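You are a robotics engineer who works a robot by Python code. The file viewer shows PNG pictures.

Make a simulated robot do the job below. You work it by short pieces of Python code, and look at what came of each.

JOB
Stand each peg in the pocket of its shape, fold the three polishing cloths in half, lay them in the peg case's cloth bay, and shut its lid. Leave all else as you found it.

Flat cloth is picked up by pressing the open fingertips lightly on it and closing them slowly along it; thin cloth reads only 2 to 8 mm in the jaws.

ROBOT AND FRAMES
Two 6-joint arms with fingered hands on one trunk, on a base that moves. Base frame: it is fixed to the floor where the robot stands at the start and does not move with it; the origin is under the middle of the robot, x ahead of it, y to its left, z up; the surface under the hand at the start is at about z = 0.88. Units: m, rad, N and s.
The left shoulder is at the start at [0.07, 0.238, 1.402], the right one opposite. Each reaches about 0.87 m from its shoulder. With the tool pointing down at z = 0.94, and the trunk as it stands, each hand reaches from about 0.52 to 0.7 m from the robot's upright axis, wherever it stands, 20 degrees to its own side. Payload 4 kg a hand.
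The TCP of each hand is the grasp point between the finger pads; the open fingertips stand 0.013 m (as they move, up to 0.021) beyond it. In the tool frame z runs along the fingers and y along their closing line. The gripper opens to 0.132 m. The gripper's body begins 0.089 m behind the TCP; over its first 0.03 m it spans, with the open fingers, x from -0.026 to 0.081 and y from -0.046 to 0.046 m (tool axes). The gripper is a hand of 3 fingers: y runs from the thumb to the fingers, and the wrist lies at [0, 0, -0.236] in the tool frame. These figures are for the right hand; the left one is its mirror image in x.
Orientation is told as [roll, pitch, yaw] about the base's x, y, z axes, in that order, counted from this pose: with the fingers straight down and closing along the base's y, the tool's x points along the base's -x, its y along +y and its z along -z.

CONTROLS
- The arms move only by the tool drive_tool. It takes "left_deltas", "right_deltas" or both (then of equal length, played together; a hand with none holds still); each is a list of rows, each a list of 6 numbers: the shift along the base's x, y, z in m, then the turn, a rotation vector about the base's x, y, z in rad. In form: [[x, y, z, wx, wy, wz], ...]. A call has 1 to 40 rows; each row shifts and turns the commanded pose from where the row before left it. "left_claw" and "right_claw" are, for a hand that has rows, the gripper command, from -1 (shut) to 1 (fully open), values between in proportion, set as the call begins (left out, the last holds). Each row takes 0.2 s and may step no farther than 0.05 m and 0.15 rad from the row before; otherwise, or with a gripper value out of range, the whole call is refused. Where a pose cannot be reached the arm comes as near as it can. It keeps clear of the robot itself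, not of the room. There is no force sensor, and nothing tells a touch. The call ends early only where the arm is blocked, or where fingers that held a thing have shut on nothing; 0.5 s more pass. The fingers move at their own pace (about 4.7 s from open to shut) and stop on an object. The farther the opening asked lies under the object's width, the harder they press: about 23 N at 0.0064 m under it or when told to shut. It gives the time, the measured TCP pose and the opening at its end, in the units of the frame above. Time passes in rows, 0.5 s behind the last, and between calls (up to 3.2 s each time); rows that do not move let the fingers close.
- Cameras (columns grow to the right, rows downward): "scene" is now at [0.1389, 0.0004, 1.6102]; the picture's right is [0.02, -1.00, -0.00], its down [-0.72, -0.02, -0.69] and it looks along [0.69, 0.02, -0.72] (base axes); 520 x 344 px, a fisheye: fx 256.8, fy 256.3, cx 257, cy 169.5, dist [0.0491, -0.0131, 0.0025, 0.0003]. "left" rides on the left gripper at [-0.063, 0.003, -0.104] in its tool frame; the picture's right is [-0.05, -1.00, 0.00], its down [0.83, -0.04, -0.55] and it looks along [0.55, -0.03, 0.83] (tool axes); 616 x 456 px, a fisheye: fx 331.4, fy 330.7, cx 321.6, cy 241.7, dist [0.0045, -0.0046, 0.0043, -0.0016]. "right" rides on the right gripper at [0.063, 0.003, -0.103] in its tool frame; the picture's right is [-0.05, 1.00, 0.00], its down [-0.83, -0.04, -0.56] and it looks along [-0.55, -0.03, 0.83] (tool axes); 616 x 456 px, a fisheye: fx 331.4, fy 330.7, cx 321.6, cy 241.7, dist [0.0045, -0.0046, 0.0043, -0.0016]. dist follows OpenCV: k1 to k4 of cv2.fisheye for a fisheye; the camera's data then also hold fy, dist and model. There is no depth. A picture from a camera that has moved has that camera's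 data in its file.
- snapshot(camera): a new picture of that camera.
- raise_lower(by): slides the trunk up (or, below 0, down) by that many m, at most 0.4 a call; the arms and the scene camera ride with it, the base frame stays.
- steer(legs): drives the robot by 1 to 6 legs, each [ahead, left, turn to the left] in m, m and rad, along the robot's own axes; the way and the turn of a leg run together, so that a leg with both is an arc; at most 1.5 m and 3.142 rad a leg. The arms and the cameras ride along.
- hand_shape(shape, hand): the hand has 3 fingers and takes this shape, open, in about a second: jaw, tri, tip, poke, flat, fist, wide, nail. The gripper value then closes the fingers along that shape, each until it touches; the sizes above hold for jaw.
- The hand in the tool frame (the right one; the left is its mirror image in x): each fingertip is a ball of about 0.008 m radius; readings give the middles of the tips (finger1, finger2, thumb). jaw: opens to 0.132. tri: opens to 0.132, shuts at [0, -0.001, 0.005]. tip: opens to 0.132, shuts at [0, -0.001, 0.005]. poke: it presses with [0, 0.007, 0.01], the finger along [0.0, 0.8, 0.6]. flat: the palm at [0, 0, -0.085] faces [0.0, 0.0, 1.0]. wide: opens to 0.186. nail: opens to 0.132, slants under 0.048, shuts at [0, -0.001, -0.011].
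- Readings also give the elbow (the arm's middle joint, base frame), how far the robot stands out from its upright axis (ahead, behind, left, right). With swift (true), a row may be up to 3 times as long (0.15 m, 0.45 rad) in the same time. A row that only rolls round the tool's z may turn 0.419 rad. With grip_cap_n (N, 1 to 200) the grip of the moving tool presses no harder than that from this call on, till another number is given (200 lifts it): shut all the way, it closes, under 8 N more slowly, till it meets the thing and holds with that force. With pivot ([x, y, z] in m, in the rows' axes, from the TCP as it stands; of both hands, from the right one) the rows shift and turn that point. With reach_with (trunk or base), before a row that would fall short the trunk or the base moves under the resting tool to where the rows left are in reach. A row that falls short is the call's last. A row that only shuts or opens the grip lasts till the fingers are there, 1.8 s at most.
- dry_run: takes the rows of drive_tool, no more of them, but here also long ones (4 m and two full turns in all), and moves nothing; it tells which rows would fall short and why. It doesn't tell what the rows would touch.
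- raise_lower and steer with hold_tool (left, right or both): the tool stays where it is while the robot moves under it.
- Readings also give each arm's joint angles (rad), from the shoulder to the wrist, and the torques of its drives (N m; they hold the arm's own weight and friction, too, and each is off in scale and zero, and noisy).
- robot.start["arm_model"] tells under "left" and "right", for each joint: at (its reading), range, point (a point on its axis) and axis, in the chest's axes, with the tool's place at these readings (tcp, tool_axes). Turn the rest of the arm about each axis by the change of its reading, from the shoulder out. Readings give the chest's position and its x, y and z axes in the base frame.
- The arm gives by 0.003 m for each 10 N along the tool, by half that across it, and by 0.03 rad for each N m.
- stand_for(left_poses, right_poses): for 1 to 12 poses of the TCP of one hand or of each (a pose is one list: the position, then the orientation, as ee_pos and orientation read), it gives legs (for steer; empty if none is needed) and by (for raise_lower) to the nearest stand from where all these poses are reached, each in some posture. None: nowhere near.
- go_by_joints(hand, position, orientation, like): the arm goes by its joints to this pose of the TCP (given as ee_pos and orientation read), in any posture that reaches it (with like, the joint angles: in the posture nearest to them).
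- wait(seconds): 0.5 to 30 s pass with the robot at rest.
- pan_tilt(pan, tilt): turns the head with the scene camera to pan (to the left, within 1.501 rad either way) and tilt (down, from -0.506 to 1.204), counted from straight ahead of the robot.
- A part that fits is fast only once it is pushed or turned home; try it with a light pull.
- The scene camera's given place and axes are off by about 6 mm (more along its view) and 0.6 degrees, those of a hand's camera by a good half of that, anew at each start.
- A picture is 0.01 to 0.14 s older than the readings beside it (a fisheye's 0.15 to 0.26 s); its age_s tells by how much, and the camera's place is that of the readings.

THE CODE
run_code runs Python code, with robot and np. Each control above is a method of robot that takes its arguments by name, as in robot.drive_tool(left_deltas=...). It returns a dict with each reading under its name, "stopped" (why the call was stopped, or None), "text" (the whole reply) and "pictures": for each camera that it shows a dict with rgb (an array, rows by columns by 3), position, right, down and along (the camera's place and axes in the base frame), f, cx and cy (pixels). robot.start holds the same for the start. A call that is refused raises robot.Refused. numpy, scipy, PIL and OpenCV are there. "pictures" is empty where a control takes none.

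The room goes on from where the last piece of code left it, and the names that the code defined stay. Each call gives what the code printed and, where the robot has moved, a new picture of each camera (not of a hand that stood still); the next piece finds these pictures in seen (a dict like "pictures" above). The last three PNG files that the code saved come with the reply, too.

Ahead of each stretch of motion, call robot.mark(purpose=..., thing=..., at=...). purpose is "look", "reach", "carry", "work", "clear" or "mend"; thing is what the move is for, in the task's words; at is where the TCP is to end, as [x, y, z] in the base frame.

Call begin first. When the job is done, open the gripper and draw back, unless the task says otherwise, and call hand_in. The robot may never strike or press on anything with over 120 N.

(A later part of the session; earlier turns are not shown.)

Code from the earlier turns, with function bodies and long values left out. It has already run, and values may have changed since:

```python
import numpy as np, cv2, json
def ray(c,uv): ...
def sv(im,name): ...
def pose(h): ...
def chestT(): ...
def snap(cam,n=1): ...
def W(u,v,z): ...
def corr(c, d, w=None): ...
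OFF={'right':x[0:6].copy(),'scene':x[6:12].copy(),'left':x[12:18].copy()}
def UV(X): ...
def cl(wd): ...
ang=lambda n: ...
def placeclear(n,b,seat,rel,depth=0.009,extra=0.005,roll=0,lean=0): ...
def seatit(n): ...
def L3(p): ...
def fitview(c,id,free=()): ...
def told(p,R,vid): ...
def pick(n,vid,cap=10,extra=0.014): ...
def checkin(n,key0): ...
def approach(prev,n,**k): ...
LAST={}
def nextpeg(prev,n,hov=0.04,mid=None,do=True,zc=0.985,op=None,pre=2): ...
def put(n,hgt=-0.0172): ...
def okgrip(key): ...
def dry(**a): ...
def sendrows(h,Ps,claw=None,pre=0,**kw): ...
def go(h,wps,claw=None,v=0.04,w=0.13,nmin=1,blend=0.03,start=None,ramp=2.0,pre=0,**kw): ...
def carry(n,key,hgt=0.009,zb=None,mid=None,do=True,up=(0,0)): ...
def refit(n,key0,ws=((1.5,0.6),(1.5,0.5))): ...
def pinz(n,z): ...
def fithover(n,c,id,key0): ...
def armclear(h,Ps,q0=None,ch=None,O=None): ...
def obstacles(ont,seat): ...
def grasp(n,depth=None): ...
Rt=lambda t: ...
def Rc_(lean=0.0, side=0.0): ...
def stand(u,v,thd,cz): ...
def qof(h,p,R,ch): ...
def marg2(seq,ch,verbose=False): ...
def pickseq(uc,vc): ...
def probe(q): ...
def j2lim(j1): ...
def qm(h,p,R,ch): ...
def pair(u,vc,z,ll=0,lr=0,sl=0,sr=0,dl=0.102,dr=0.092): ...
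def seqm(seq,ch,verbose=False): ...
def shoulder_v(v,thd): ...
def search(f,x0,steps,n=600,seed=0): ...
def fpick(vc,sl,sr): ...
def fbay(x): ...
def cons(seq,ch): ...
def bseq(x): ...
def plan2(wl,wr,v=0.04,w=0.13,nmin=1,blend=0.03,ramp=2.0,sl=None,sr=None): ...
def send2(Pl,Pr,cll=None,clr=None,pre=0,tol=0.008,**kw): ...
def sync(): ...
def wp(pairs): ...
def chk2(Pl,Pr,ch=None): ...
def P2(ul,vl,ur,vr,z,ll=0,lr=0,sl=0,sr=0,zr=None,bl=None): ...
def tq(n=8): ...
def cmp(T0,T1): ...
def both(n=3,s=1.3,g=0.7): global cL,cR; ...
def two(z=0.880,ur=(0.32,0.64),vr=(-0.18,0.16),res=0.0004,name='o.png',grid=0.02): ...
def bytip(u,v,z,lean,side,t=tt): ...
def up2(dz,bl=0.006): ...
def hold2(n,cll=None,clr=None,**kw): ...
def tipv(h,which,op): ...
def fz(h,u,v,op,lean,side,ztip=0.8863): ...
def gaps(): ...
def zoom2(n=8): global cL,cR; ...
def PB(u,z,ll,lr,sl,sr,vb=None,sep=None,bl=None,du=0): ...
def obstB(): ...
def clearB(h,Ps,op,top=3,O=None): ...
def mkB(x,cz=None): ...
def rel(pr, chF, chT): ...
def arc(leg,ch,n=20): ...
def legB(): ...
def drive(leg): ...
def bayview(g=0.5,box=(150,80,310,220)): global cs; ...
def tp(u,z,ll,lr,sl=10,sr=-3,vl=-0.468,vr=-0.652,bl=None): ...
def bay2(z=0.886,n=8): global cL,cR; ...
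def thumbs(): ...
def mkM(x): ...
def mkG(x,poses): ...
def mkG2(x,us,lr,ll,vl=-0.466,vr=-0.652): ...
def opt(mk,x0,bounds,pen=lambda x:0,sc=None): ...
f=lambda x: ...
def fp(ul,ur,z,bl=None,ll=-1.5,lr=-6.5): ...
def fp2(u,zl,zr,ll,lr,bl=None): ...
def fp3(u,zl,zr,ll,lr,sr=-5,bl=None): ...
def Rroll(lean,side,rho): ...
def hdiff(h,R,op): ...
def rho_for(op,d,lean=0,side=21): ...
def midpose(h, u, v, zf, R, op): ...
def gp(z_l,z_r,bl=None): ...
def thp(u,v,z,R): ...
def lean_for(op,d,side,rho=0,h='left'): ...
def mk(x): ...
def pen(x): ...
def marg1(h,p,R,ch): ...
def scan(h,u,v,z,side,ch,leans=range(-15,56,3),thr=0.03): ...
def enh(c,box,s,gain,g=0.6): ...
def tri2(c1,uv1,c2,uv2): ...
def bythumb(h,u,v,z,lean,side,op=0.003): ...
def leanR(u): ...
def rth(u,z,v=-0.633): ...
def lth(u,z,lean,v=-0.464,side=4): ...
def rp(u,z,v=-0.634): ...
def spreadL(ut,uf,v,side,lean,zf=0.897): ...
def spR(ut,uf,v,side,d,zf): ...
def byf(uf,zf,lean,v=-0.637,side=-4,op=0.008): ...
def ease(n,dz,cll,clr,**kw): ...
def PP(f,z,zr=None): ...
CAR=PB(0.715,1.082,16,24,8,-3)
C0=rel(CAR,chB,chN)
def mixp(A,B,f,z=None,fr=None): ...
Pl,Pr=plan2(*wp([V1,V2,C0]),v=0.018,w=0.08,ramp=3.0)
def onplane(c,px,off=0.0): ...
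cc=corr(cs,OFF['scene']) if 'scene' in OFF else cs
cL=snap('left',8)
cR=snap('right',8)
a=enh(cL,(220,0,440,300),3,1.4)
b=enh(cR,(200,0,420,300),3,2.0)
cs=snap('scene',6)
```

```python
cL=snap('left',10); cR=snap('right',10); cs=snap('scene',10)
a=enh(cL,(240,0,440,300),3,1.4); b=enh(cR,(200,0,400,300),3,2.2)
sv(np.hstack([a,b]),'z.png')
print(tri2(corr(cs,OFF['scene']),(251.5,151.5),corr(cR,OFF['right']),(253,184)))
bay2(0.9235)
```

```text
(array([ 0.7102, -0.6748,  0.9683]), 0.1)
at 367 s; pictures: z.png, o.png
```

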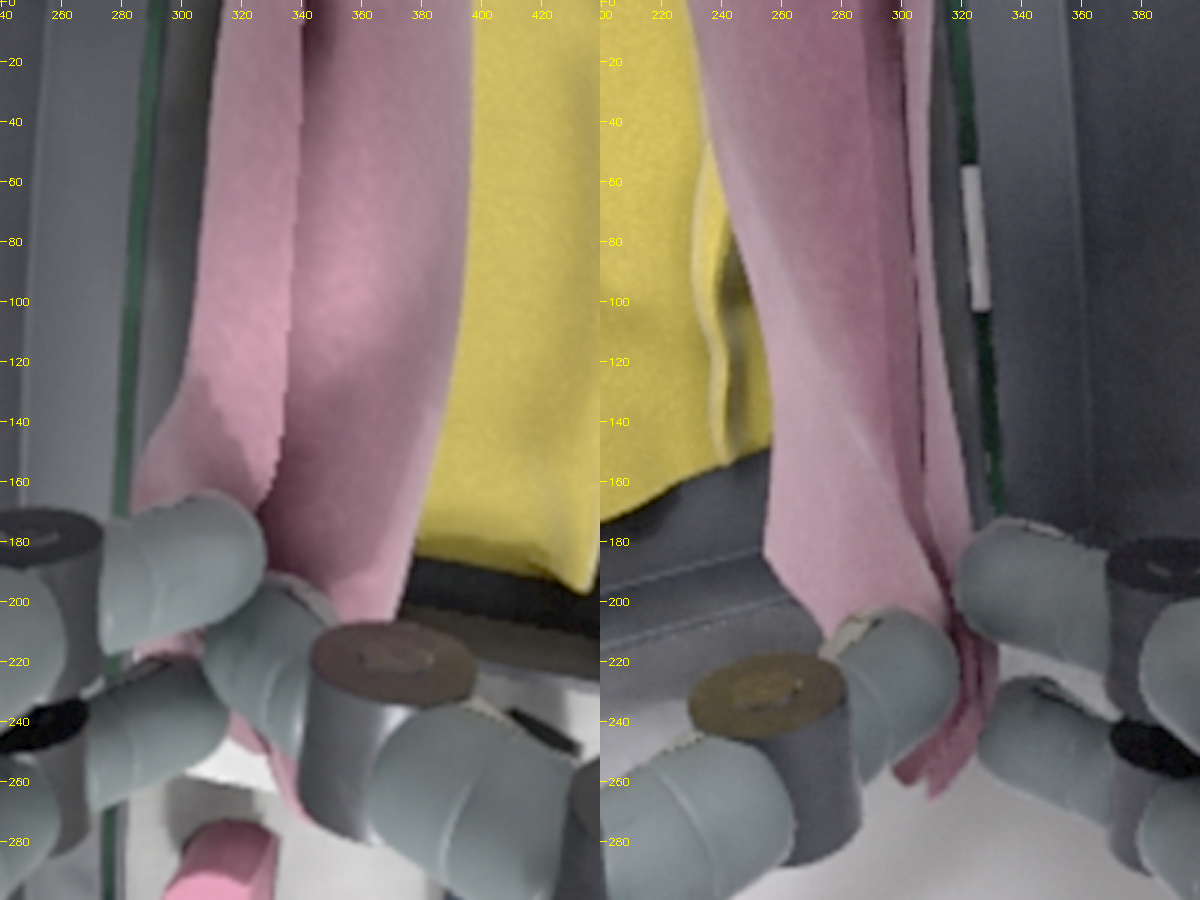

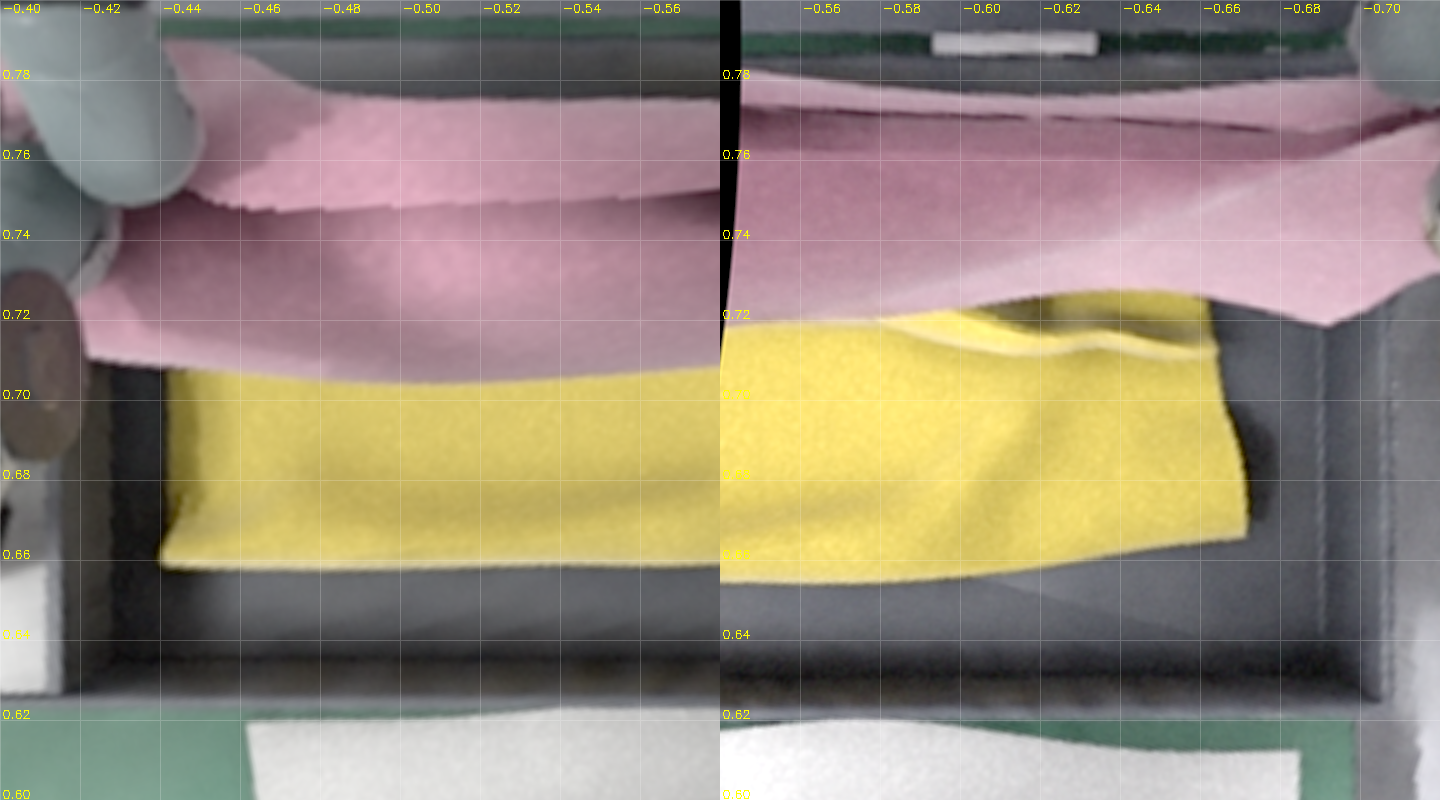

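```python
VB=-0.561; SEP=0.193
chN=chestT()
path=[(0.755,1.055),(0.768,1.028),(0.768,1.008),(0.763,0.994),(0.756,0.985),(0.733,0.967),(0.708,0.947),(0.688,0.931),(0.675,0.920)]
for (u,z) in path:
    print(u,z,'L',scan('left',u,VB+SEP/2,z,8,chN),'R',scan('right',u,VB-SEP/2,z,-3,chN))
```

```text
0.755 1.055 L (18, 0.149, (3, 30)) R (36, 0.084, (30, 48))
0.768 1.028 L (18, 0.178, (9, 33)) R (39, 0.088, (36, 51))
0.768 1.008 L (18, 0.175, (9, 33)) R (42, 0.076, (36, 54))
0.763 0.994 L (18, 0.164, (9, 33)) R (39, 0.081, (36, 51))
0.756 0.985 L (15, 0.163, (6, 30)) R (39, 0.076, (33, 48))
0.733 0.967 L (12, 0.152, (3, 24)) R (33, 0.074, (27, 42))
0.708 0.947 L (6, 0.151, (-3, 18)) R (24, 0.075, (21, 33))
0.688 0.931 L (0, 0.148, (-6, 12)) R (21, 0.078, (18, 30))
0.675 0.92 L (-3, 0.139, (-9, 9)) R (18, 0.078, (15, 27))
at 367 s; pictures: none, as the robot has not moved
```

```python
A1=[PB(0.753,1.056,22,36,8,-3),PB(0.768,1.030,25,42,8,-3),PB(0.768,1.010,25,42,8,-3)]
Pl,Pr=plan2(*wp(A1),v=0.014,w=0.07,ramp=3.0,blend=0.015)
print(len(Pl)); chk2(Pl,Pr)
print(clearB('left',Pl,0.003)); print(clearB('right',Pr,0.007))
A2=[PB(0.764,0.995,24,41,8,-3),PB(0.756,0.985,22,39,8,-3),PB(0.733,0.967,18,33,8,-3),PB(0.708,0.948,12,26,8,-3),PB(0.688,0.932,8,21,8,-3),PB(0.676,0.922,5,18,8,-3)]
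Ql,Qr=plan2(*wp(A2),v=0.010,w=0.06,ramp=2.0,blend=0.01,sl=Pl[-1],sr=Pr[-1])
print(len(Ql)); chk2(Pl+Ql[1:],Pr+Qr[1:])
print(clearB('left',Ql,0.003)); print(clearB('right',Qr,0.007))
print(clearB('left',Ql[-1:],0.024)); print(clearB('right',Qr[-1:],0.024))
```

```text
11
left rows 10 ok True margin 0.12 j7 0.44..0.45 maxstep 0.06 end [ 0.83 -0.2   0.    1.13 -0.21 -1.51  0.45]
   j2 margin 0.105  j6 min -1.88  j4 min 1.13
right rows 10 ok True margin 0.13 j7 -0.17..-0.12 maxstep 0.08 end [ 0.93 -0.26  0.    0.82  0.01 -1.04 -0.17]
   j2 margin 0.072  j6 min -1.56  j4 min 0.82
[('lidtop', -1.4), ('handle', 15.3), ('lidback', 22.0)]
[('lidtop', 11.5), ('lidright', 17.6), ('room', 24.6)]
16
left rows 25 ok True margin 0.12 j7 0.44..0.45 maxstep 0.06 end [ 0.72 -0.2   0.    1.11 -0.06 -1.7   0.45]
   j2 margin 0.090  j6 min -1.88  j4 min 1.11
right rows 25 ok True margin 0.13 j7 -0.17..-0.12 maxstep 0.08 end [ 0.88 -0.25  0.    0.78 -0.05 -1.37 -0.16]
   j2 margin 0.072  j6 min -1.56  j4 min 0.78
[('lidtop', 4.7), ('front', 19.5), ('handle', 20.4)]
[('front', 9.9), ('lidright', 17.6), ('lidtop', 18.3)]
[('front', 14.4), ('floor', 27.0), ('board', 31.2)]
[('front', 6.4), ('rwall', 20.8), ('floor', 22.5)]
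at 367 s; pictures: none, as the robot has not moved
```

```python
A1=[PB(0.748,1.055,27,37,8,-3),PB(0.767,1.028,32,44,8,-3),PB(0.768,1.010,32,44,8,-3)]
Pl,Pr=plan2(*wp(A1),v=0.013,w=0.06,ramp=3.0,blend=0.015)
print(len(Pl)); chk2(Pl,Pr)
cl_=clearB('left',Pl,0.003); cr_=clearB('right',Pr,0.007); print(cl_,cr_)
if cl_[0][1]>7 and cr_[0][1]>7:
    robot.mark(purpose='carry',thing='pink polishing cloth into the cloth bay',at=[float(x) for x in W(0.676,VB-SEP/2,0.922)])
    send2(Pl,Pr)
    gaps(); both(4,1.3,0.5)
    cs=snap('scene',8); sv(enh(cs,(140,90,300,230),7,1.6),'s.png')
```

```text
12
left rows 11 ok True margin 0.12 j7 0.42..0.44 maxstep 0.06 end [ 0.74 -0.23  0.    1.25 -0.3  -1.43  0.44]
   j2 margin 0.054  j6 min -1.88  j4 min 1.25
right rows 11 ok True margin 0.13 j7 -0.18..-0.12 maxstep 0.08 end [ 0.89 -0.26  0.    0.86  0.02 -1.02 -0.18]
   j2 margin 0.063  j6 min -1.56  j4 min 0.86
[('lidtop', 5.6), ('handle', 22.9), ('lidback', 25.5)] [('lidtop', 15.3), ('lidright', 18.0), ('room', 24.7)]
at 367 s; pictures: none, as the robot has not moved
```

```python
A1=[PB(0.746,1.055,27,37,8,-3),PB(0.764,1.028,32,43,8,-3),PB(0.766,1.010,32,43,8,-3)]
Pl,Pr=plan2(*wp(A1),v=0.013,w=0.06,ramp=3.0,blend=0.015)
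print(len(Pl)); chk2(Pl,Pr)
cl_=clearB('left',Pl,0.003); cr_=clearB('right',Pr,0.007); print(cl_,cr_)
if cl_[0][1]>7 and cr_[0][1]>7:
    robot.mark(purpose='carry',thing='pink polishing cloth into the cloth bay',at=[float(x) for x in W(0.676,VB-SEP/2,0.922)])
    send2(Pl,Pr)
    gaps(); both(4,1.3,0.5)
    cs=snap('scene',8); sv(enh(cs,(140,90,300,230),7,1.6),'s.png')
```

```text
12
left rows 11 ok True margin 0.12 j7 0.42..0.44 maxstep 0.06 end [ 0.73 -0.24  0.    1.26 -0.3  -1.43  0.44]
   j2 margin 0.047  j6 min -1.88  j4 min 1.26
right rows 11 ok True margin 0.13 j7 -0.18..-0.12 maxstep 0.07 end [ 0.9  -0.26  0.    0.86  0.01 -1.04 -0.18]
   j2 margin 0.063  j6 min -1.56  j4 min 0.86
[('lidtop', 8.1), ('handle', 25.4), ('lidback', 27.5)] [('lidtop', 17.2), ('lidright', 18.5), ('room', 24.7)]
rows 11 stopped None t 369.8
  left uvz [ 0.7662 -0.4645  1.0099] err mm [ 0.2 -0.  -0.1] rot [ 0.09  0.05 -0.13] open 0.0 q [ 0.72 -0.24  0.    1.28 -0.3  -1.44  0.44]
  right uvz [ 0.7656 -0.6571  1.0098] err mm [-0.4  0.4 -0.2] rot [ 0.2   0.07 -0.12] open 0.0056 q [ 0.89 -0.26  0.    0.89  0.01 -1.05 -0.18]
left gaps mm [-0.8  2.4] open 0.0
right gaps mm [5.6 5.6] open 0.0056
at 370 s; pictures: scene, right, left, h.png, s.png
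```

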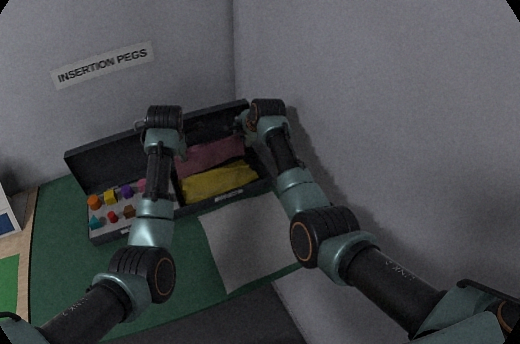

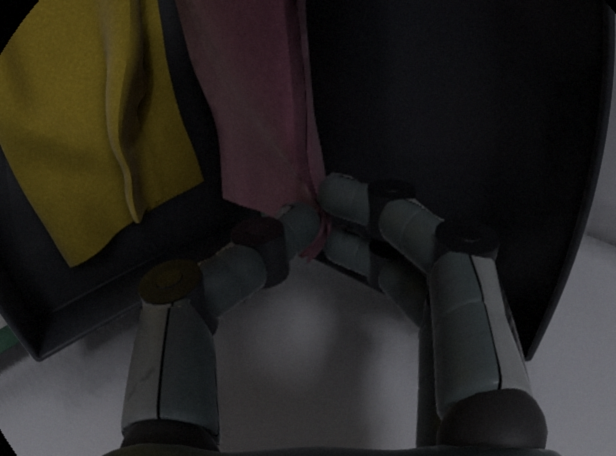

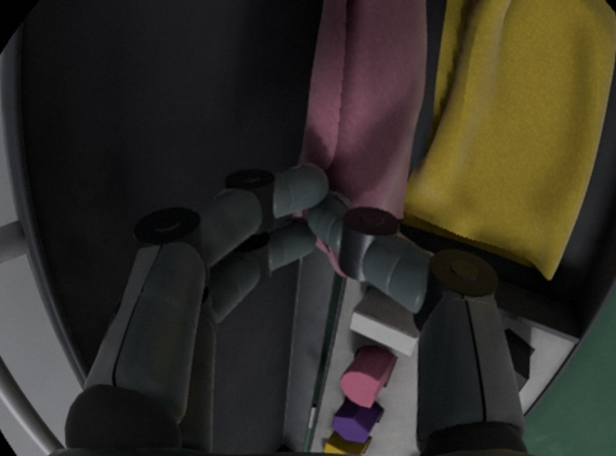

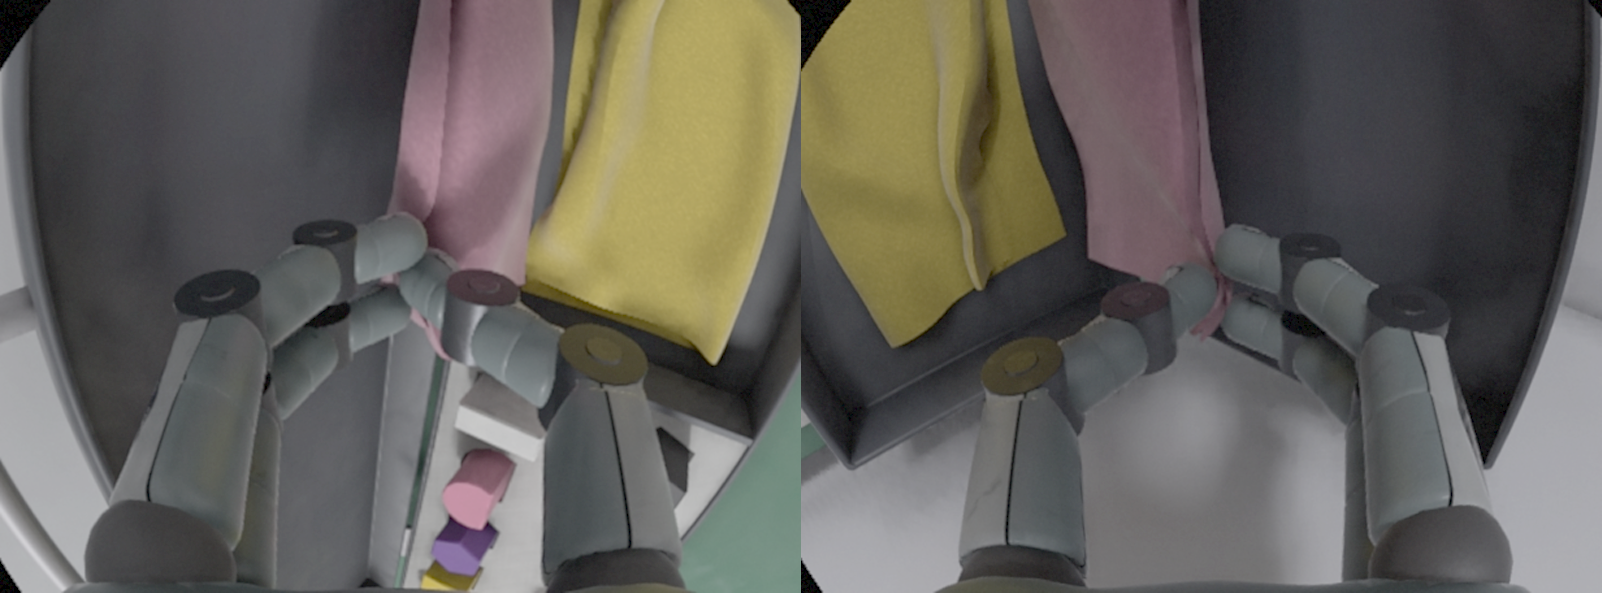

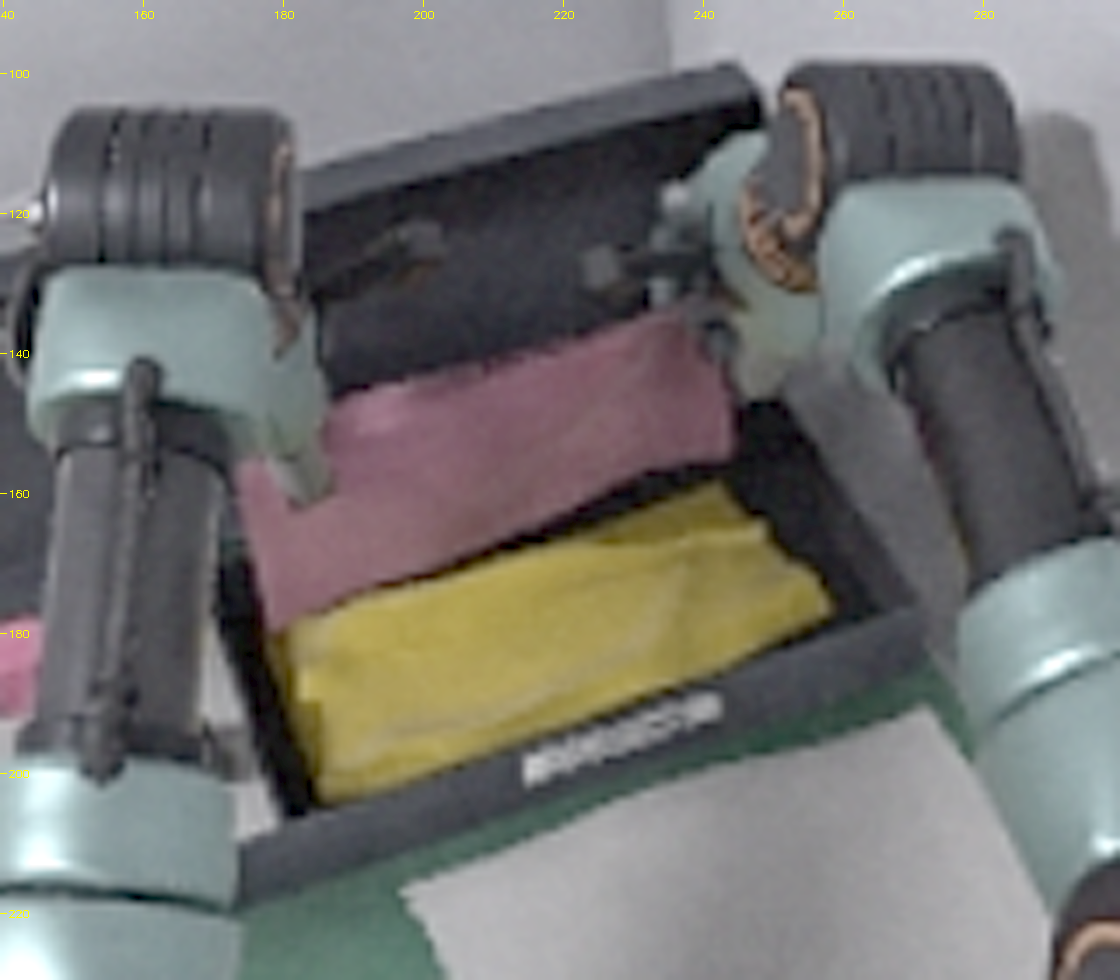

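```python
csc=corr(cs,OFF['scene'])
print('right corner',tri2(csc,(244.5,155),corr(cR,OFF['right']),(221,199)))
print('left corner',tri2(csc,(178,180),corr(cL,OFF['left']),(403,219)))
for px in [(178,180),(195,173.5),(215,165),(232,157.5),(244.5,155)]:
    X,s=onplane(csc,px,0.0); print(px,np.round(UV(X),3))
print('yellow corner',tri2(csc,(242.5,158.5),corr(cR,OFF['right']),(202,181)))
bay2(0.897)
```

```text
right corner (array([ 0.7735, -0.6778,  0.8992]), 2.3)
left corner (array([ 0.768 , -0.4304,  0.8848]), 2.5)
(178, 180) [ 0.766 -0.429  0.888]
(195, 173.5) [ 0.766 -0.491  0.893]
(215, 165) [ 0.766 -0.564  0.903]
(232, 157.5) [ 0.766 -0.627  0.913]
(244.5, 155) [ 0.766 -0.673  0.907]
yellow corner (array([ 0.7662, -0.6653,  0.8921]), 1.0)
at 370 s; pictures: o.png
```

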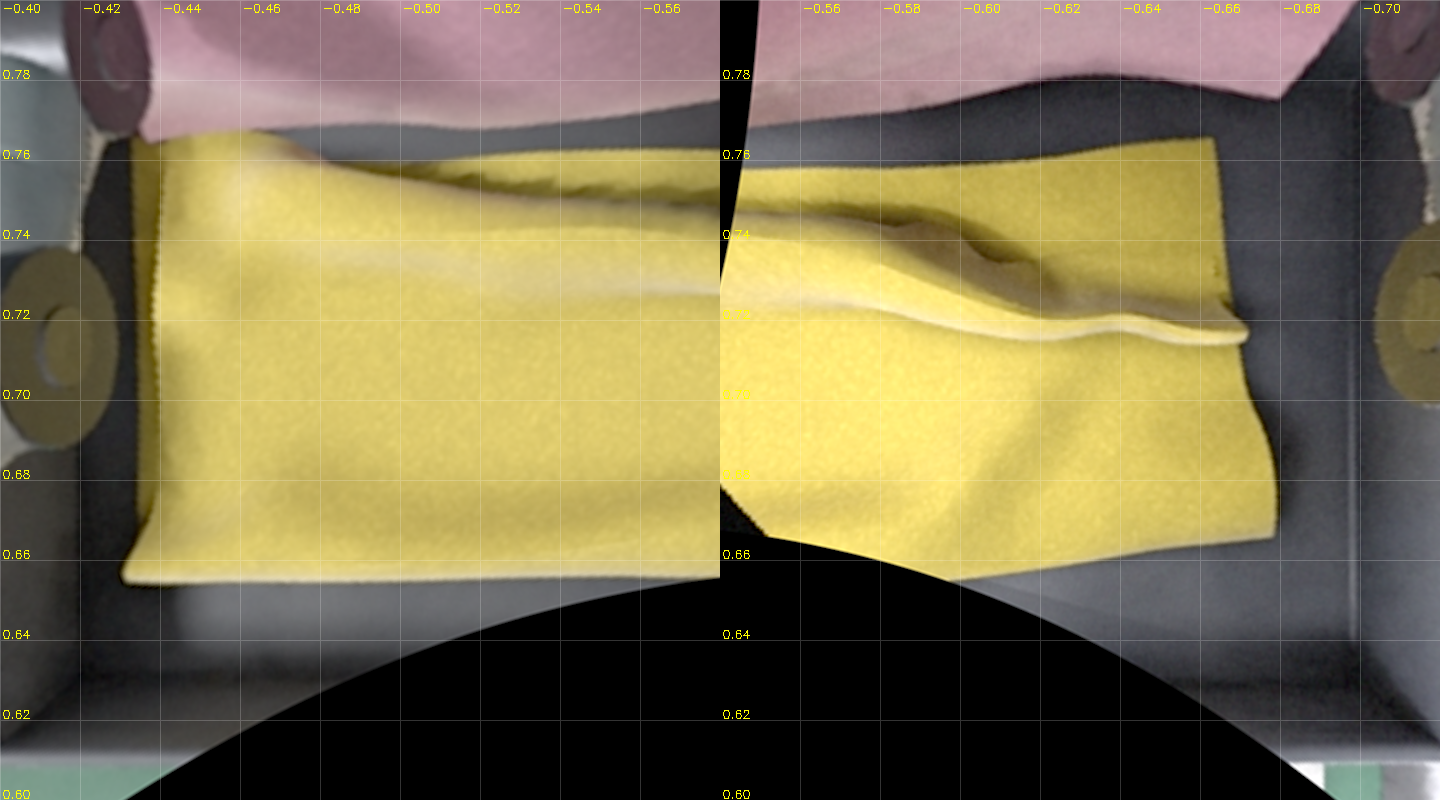

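```python
A2=[PB(0.760,1.003,29,41,8,-3),PB(0.757,0.993,27,40,8,-3),PB(0.750,0.984,24,38,8,-3),PB(0.730,0.966,19,33,8,-3),PB(0.708,0.948,14,27,8,-3),PB(0.690,0.933,9,22,8,-3),PB(0.678,0.923,7,19,8,-3)]
Ql,Qr=plan2(*wp(A2),v=0.009,w=0.05,ramp=2.0,blend=0.008)
print(len(Ql)); chk2(Ql,Qr)
print(clearB('left',Ql,0.003),clearB('right',Qr,0.007))
robot.mark(purpose='work',thing='pink polishing cloth (lay it down folded in the bay)',at=[float(x) for x in W(0.678,VB-SEP/2,0.923)])
send2(Ql,Qr)
gaps(); thumbs(); both(4,1.3,0.5)
cs=snap('scene',8); sv(enh(cs,(140,90,300,230),7,1.6),'s.png')
bay2(0.897)
```

```text
17
left rows 16 ok True margin 0.16 j7 0.44..0.45 maxstep 0.02 end [ 0.7  -0.21  0.    1.14 -0.09 -1.68  0.45]
   j2 margin 0.053  j6 min -1.68  j4 min 1.14
right rows 16 ok True margin 0.14 j7 -0.18..-0.16 maxstep 0.03 end [ 0.87 -0.25  0.    0.8  -0.05 -1.36 -0.16]
   j2 margin 0.070  j6 min -1.36  j4 min 0.80
[('lidtop', 11.7), ('front', 20.4), ('lidback', 27.5)] [('front', 11.2), ('lidright', 18.5), ('rwall', 20.8)]
rows 16 stopped None t 374.3
  left uvz [ 0.6776 -0.464   0.9232] err mm [-0.4  0.5  0.2] rot [-0.21  0.08  0.2 ] open 0.0 q [ 0.69 -0.2   0.    1.18 -0.09 -1.69  0.45]
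  right uvz [ 0.6773 -0.6575  0.9238] err mm [-0.7  0.   0.8] rot [ 0.07  0.11 -0.01] open 0.0053 q [ 0.86 -0.25  0.    0.83 -0.06 -1.38 -0.16]
left gaps mm [-0.8  2.4] open 0.0
right gaps mm [5.6 5.6] open 0.0053
left tips uvz [[0.6817, -0.4763, 0.9217], [0.6856, -0.4528, 0.9175], [0.6719, -0.4648, 0.9198]]
right tips uvz [[0.6864, -0.6455, 0.923], [0.6865, -0.6691, 0.9218], [0.669, -0.657, 0.9177]]
at 374 s; pictures: scene, right, left, h.png, s.png, o.png
```

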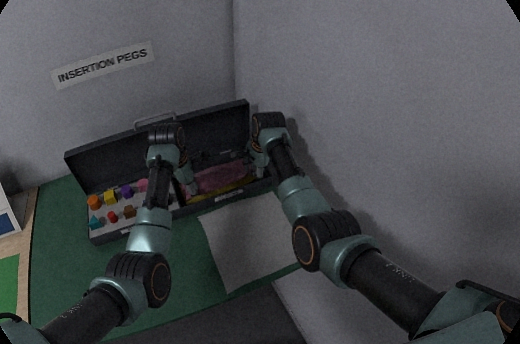

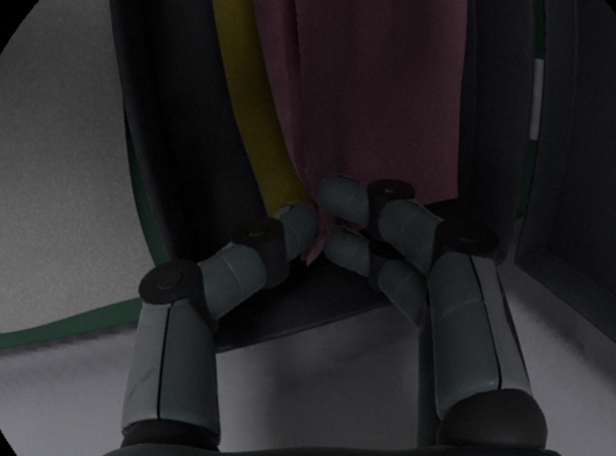

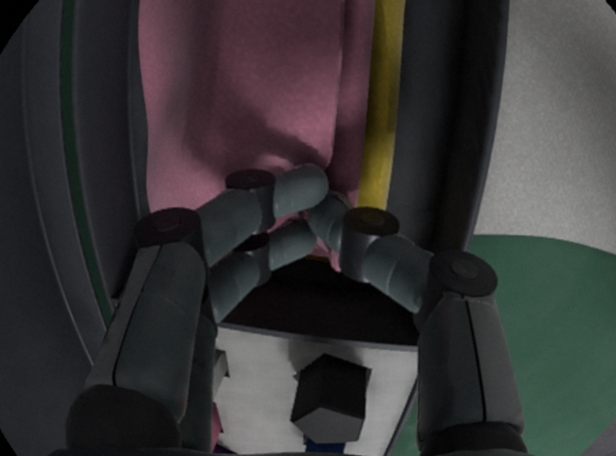

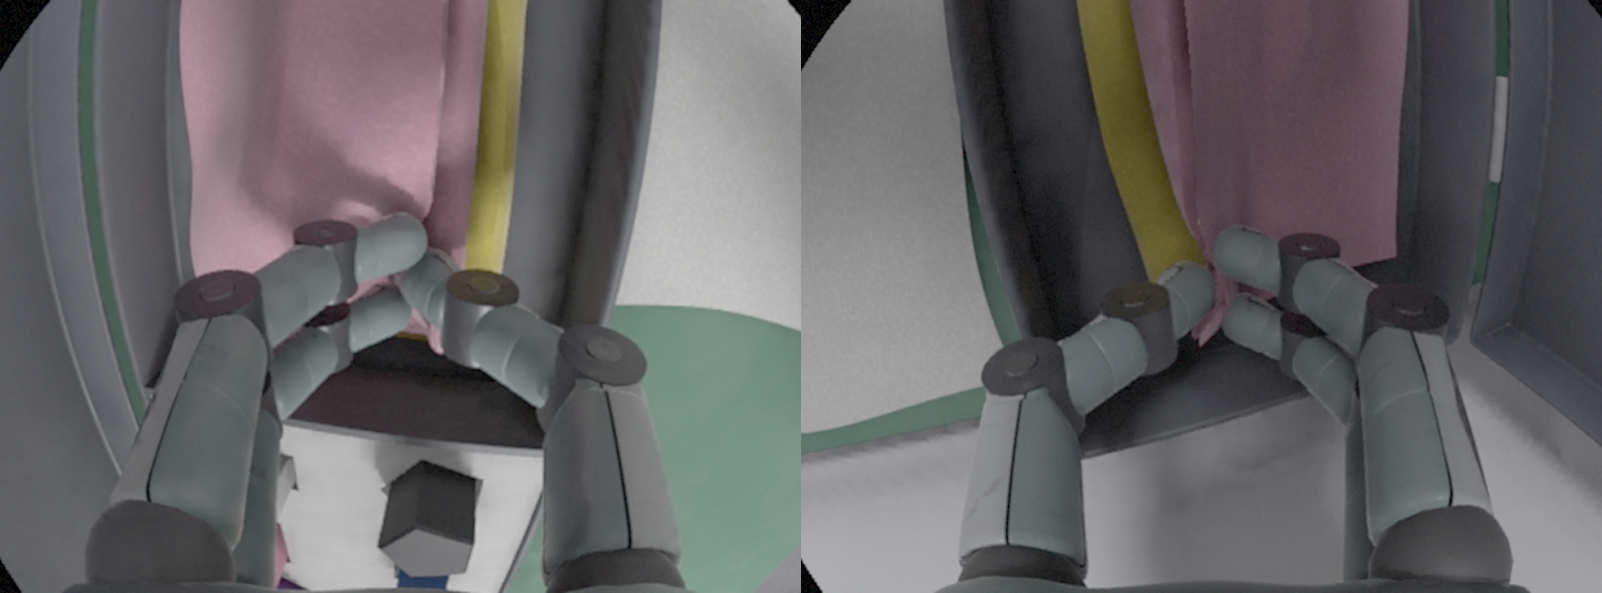

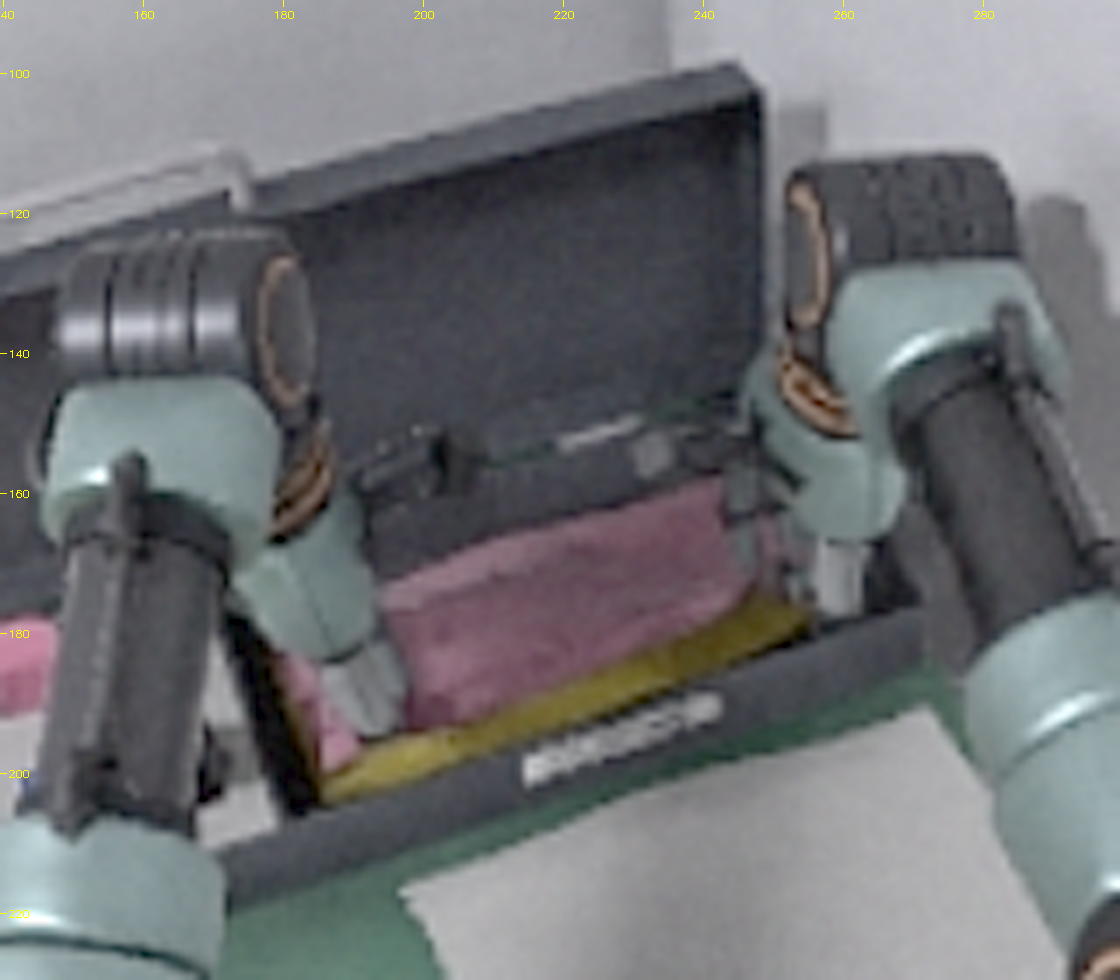

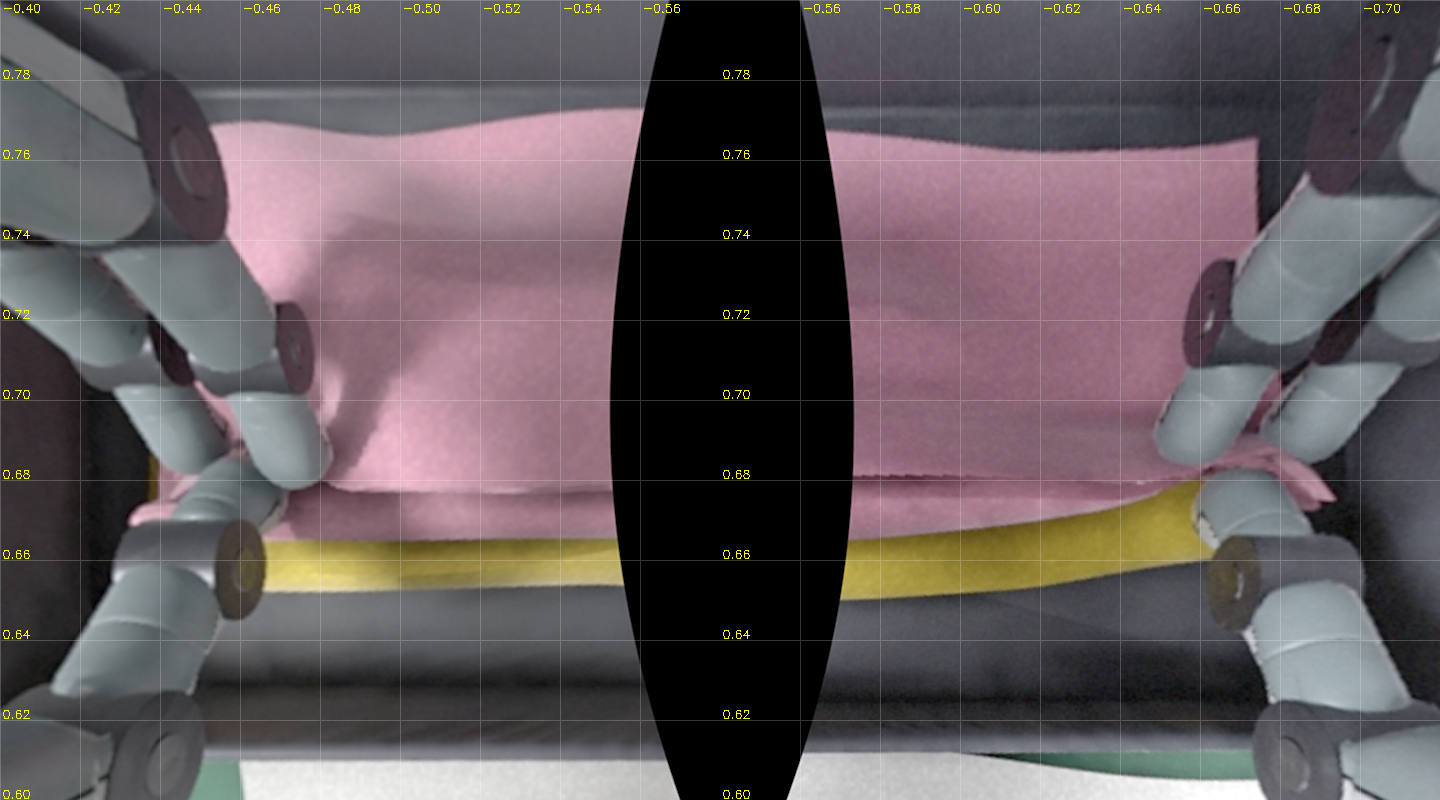

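```python
for u,z,ll,lr in [(0.673,0.918,4,16),(0.672,0.920,4,15),(0.670,0.922,3,14),(0.668,0.928,3,14),(0.664,0.935,2,14)]:
    p=PB(u,z,ll,lr,8,-3)
    print(u,z,[ (op,clearB('left',[p['left'][:2]],op,top=1),clearB('right',[p['right'][:2]],op,top=1)) for op in (0.005,0.024)], round(marg1('right',*p['right'][:2],chN),3))
```

```text
0.673 0.918 [(0.005, [('front', 14.8)], [('front', 6.9)]), (0.024, [('front', 10.3)], [('front', 2.8)])] 0.072
0.672 0.92 [(0.005, [('front', 15.4)], [('front', 8.6)]), (0.024, [('front', 10.5)], [('front', 4.0)])] 0.064
0.67 0.922 [(0.005, [('front', 15.3)], [('front', 9.1)]), (0.024, [('front', 10.6)], [('front', 4.8)])] 0.059
0.668 0.928 [(0.005, [('front', 17.7)], [('front', 12.1)]), (0.024, [('front', 12.3)], [('front', 7.5)])] 0.073
0.664 0.935 [(0.005, [('front', 19.7)], [('front', 15.0)]), (0.024, [('front', 13.2)], [('front', 9.5)])] 0.081
at 374 s; pictures: none, as the robot has not moved
```

```python
Ql,Qr=plan2(*wp([PB(0.672,0.920,4,15.5,8,-3)]),v=0.005,w=0.04,nmin=2)
send2(Ql,Qr)
robot.mark(purpose='clear',thing='pink polishing cloth (let go)',at=[float(x) for x in LAST['right'][0]])
hold2(3,cl(0.022),cl(0.022),grip_cap_n=8)
gaps(); thumbs(); both(4,1.3,0.5)
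bay2(0.897)
```

```text
rows 2 stopped None t 375.3
  left uvz [ 0.6722 -0.4645  0.92  ] err mm [0.2 0.  0. ] rot [ 0.13 -0.16  0.13] open 0.0 q [ 0.71 -0.2   0.    1.13 -0.06 -1.72  0.45]
  right uvz [ 0.6709 -0.6575  0.9209] err mm [-1.1  0.   0.9] rot [-0.   -0.09 -0.02] open 0.0053 q [ 0.89 -0.25  0.    0.77 -0.06 -1.42 -0.16]
rows 3 stopped None t 376.6
  left uvz [ 0.672  -0.4638  0.9196] err mm [-0.   0.7 -0.4] rot [ 0.24 -0.14  0.13] open 0.0195 q [ 0.7  -0.2   0.    1.14 -0.06 -1.72  0.45]
  right uvz [ 0.6717 -0.6574  0.9206] err mm [-0.3  0.1  0.6] rot [-0.   -0.09 -0.02] open 0.0215 q [ 0.9  -0.25  0.    0.76 -0.06 -1.41 -0.16]
left gaps mm [24.9 25.1] open 0.0195
right gaps mm [24.6 24.6] open 0.0215
left tips uvz [[0.6915, -0.4764, 0.9164], [0.6916, -0.4525, 0.9141], [0.6524, -0.4647, 0.913]]
right tips uvz [[0.6917, -0.6454, 0.9215], [0.6916, -0.669, 0.9198], [0.654, -0.6565, 0.9113]]
at 377 s; pictures: scene, right, left, h.png, o.png
```

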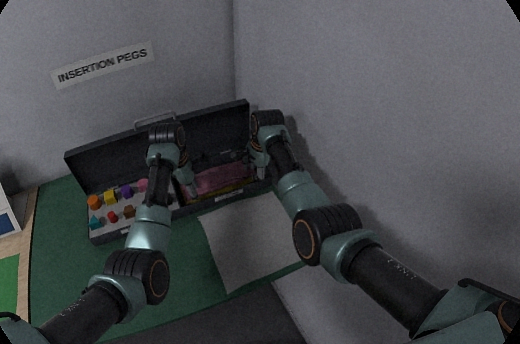

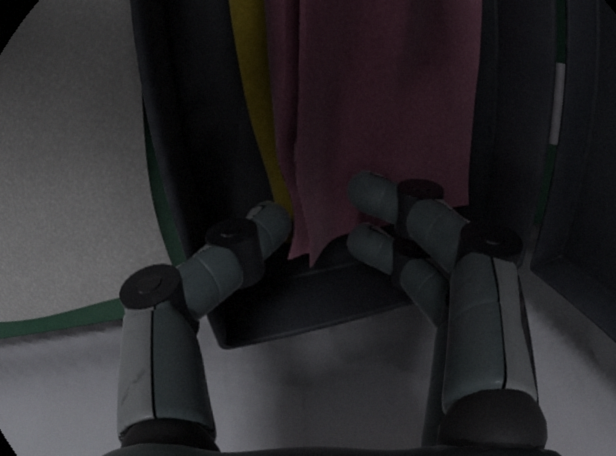

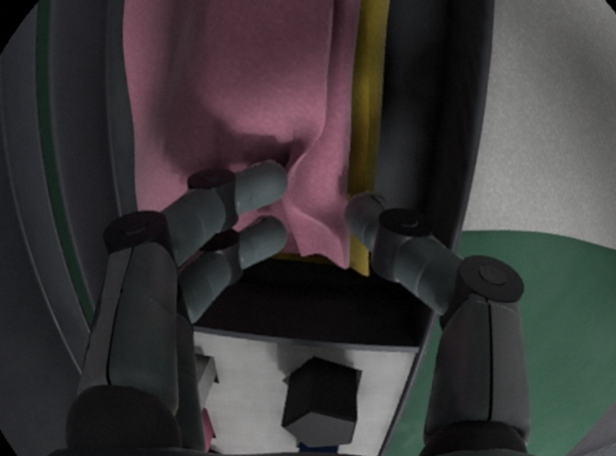

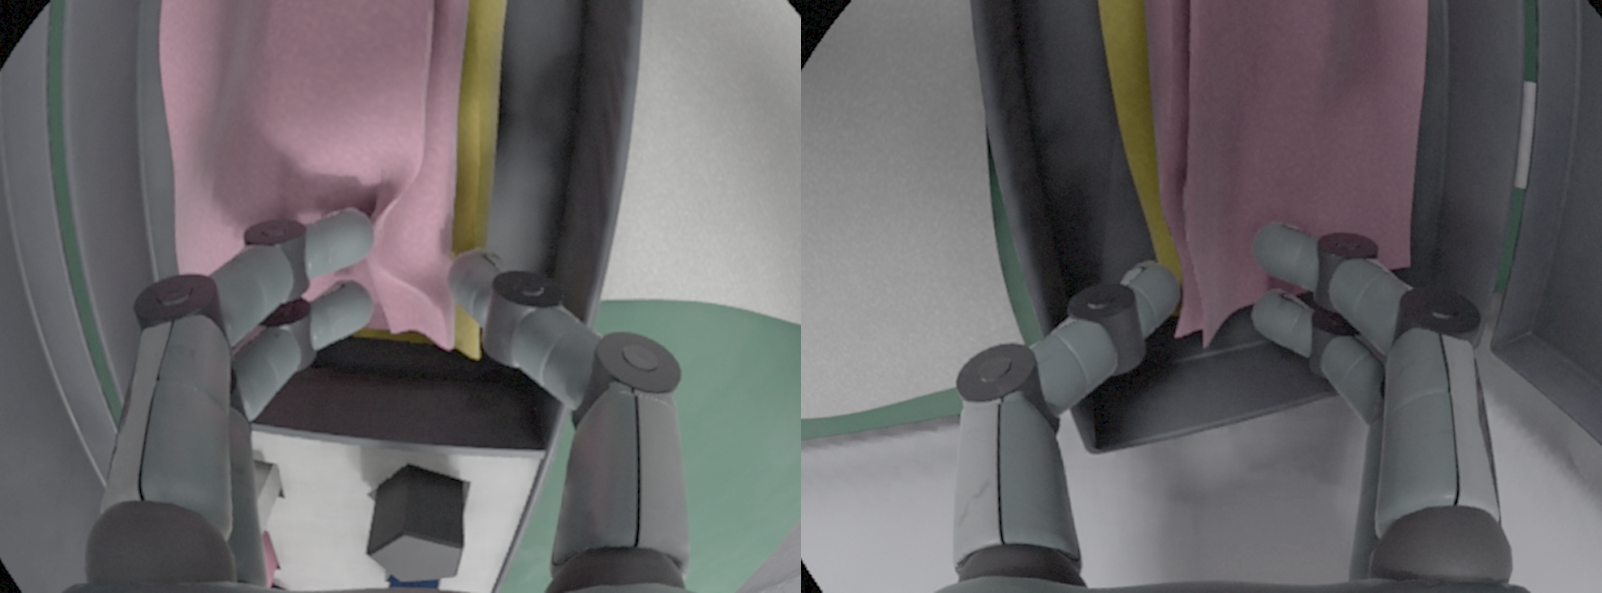

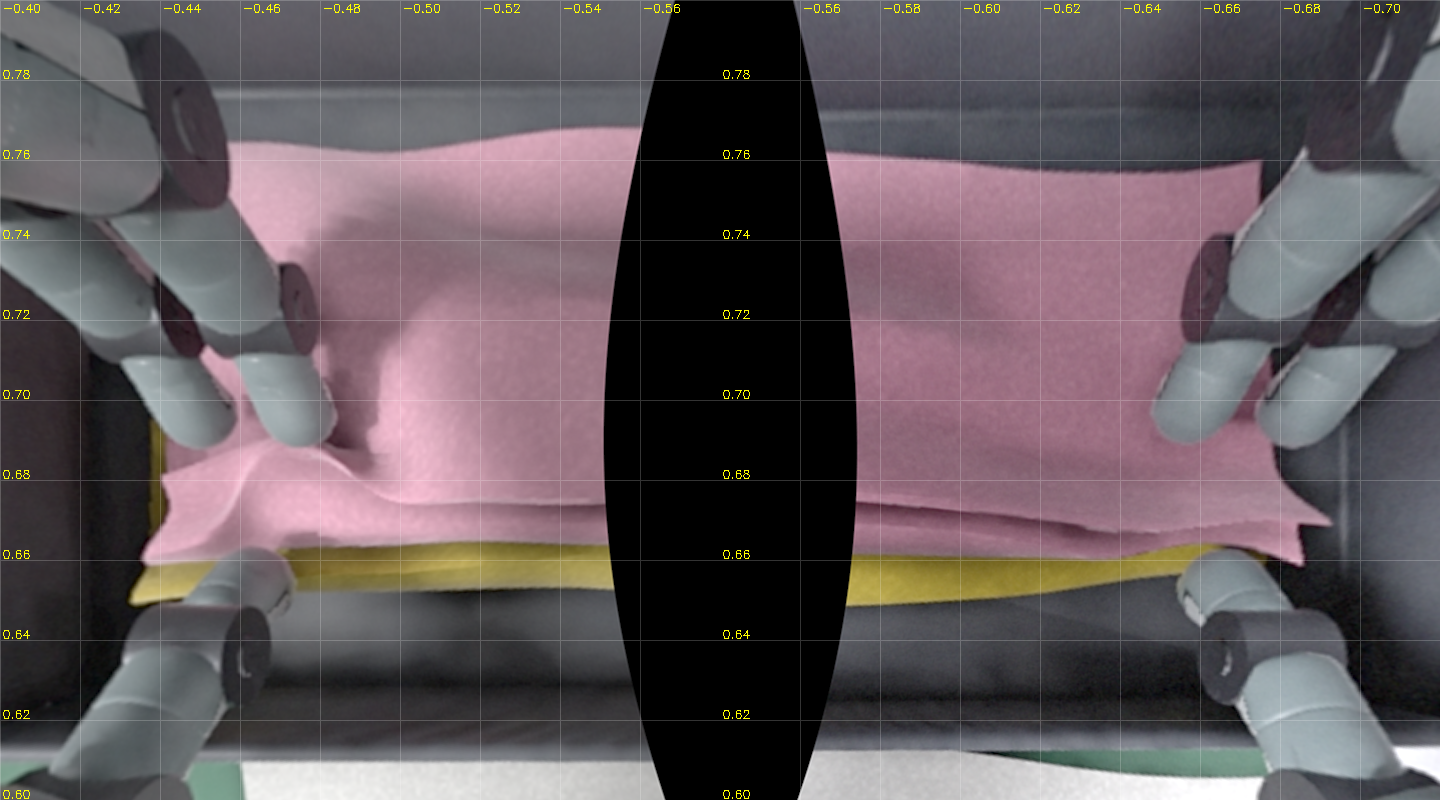

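```python
cL=snap('left',16); cR=snap('right',16); cs=snap('scene',16)
a=enh(cL,(230,90,410,300),4,1.5); b=enh(cR,(230,90,410,300),4,3.0)
sv(np.hstack([a,b]),'z.png')
sv(enh(cs,(170,145,270,215),12,2.0),'s.png')
```

```text
at 377 s; pictures: z.png, s.png
```

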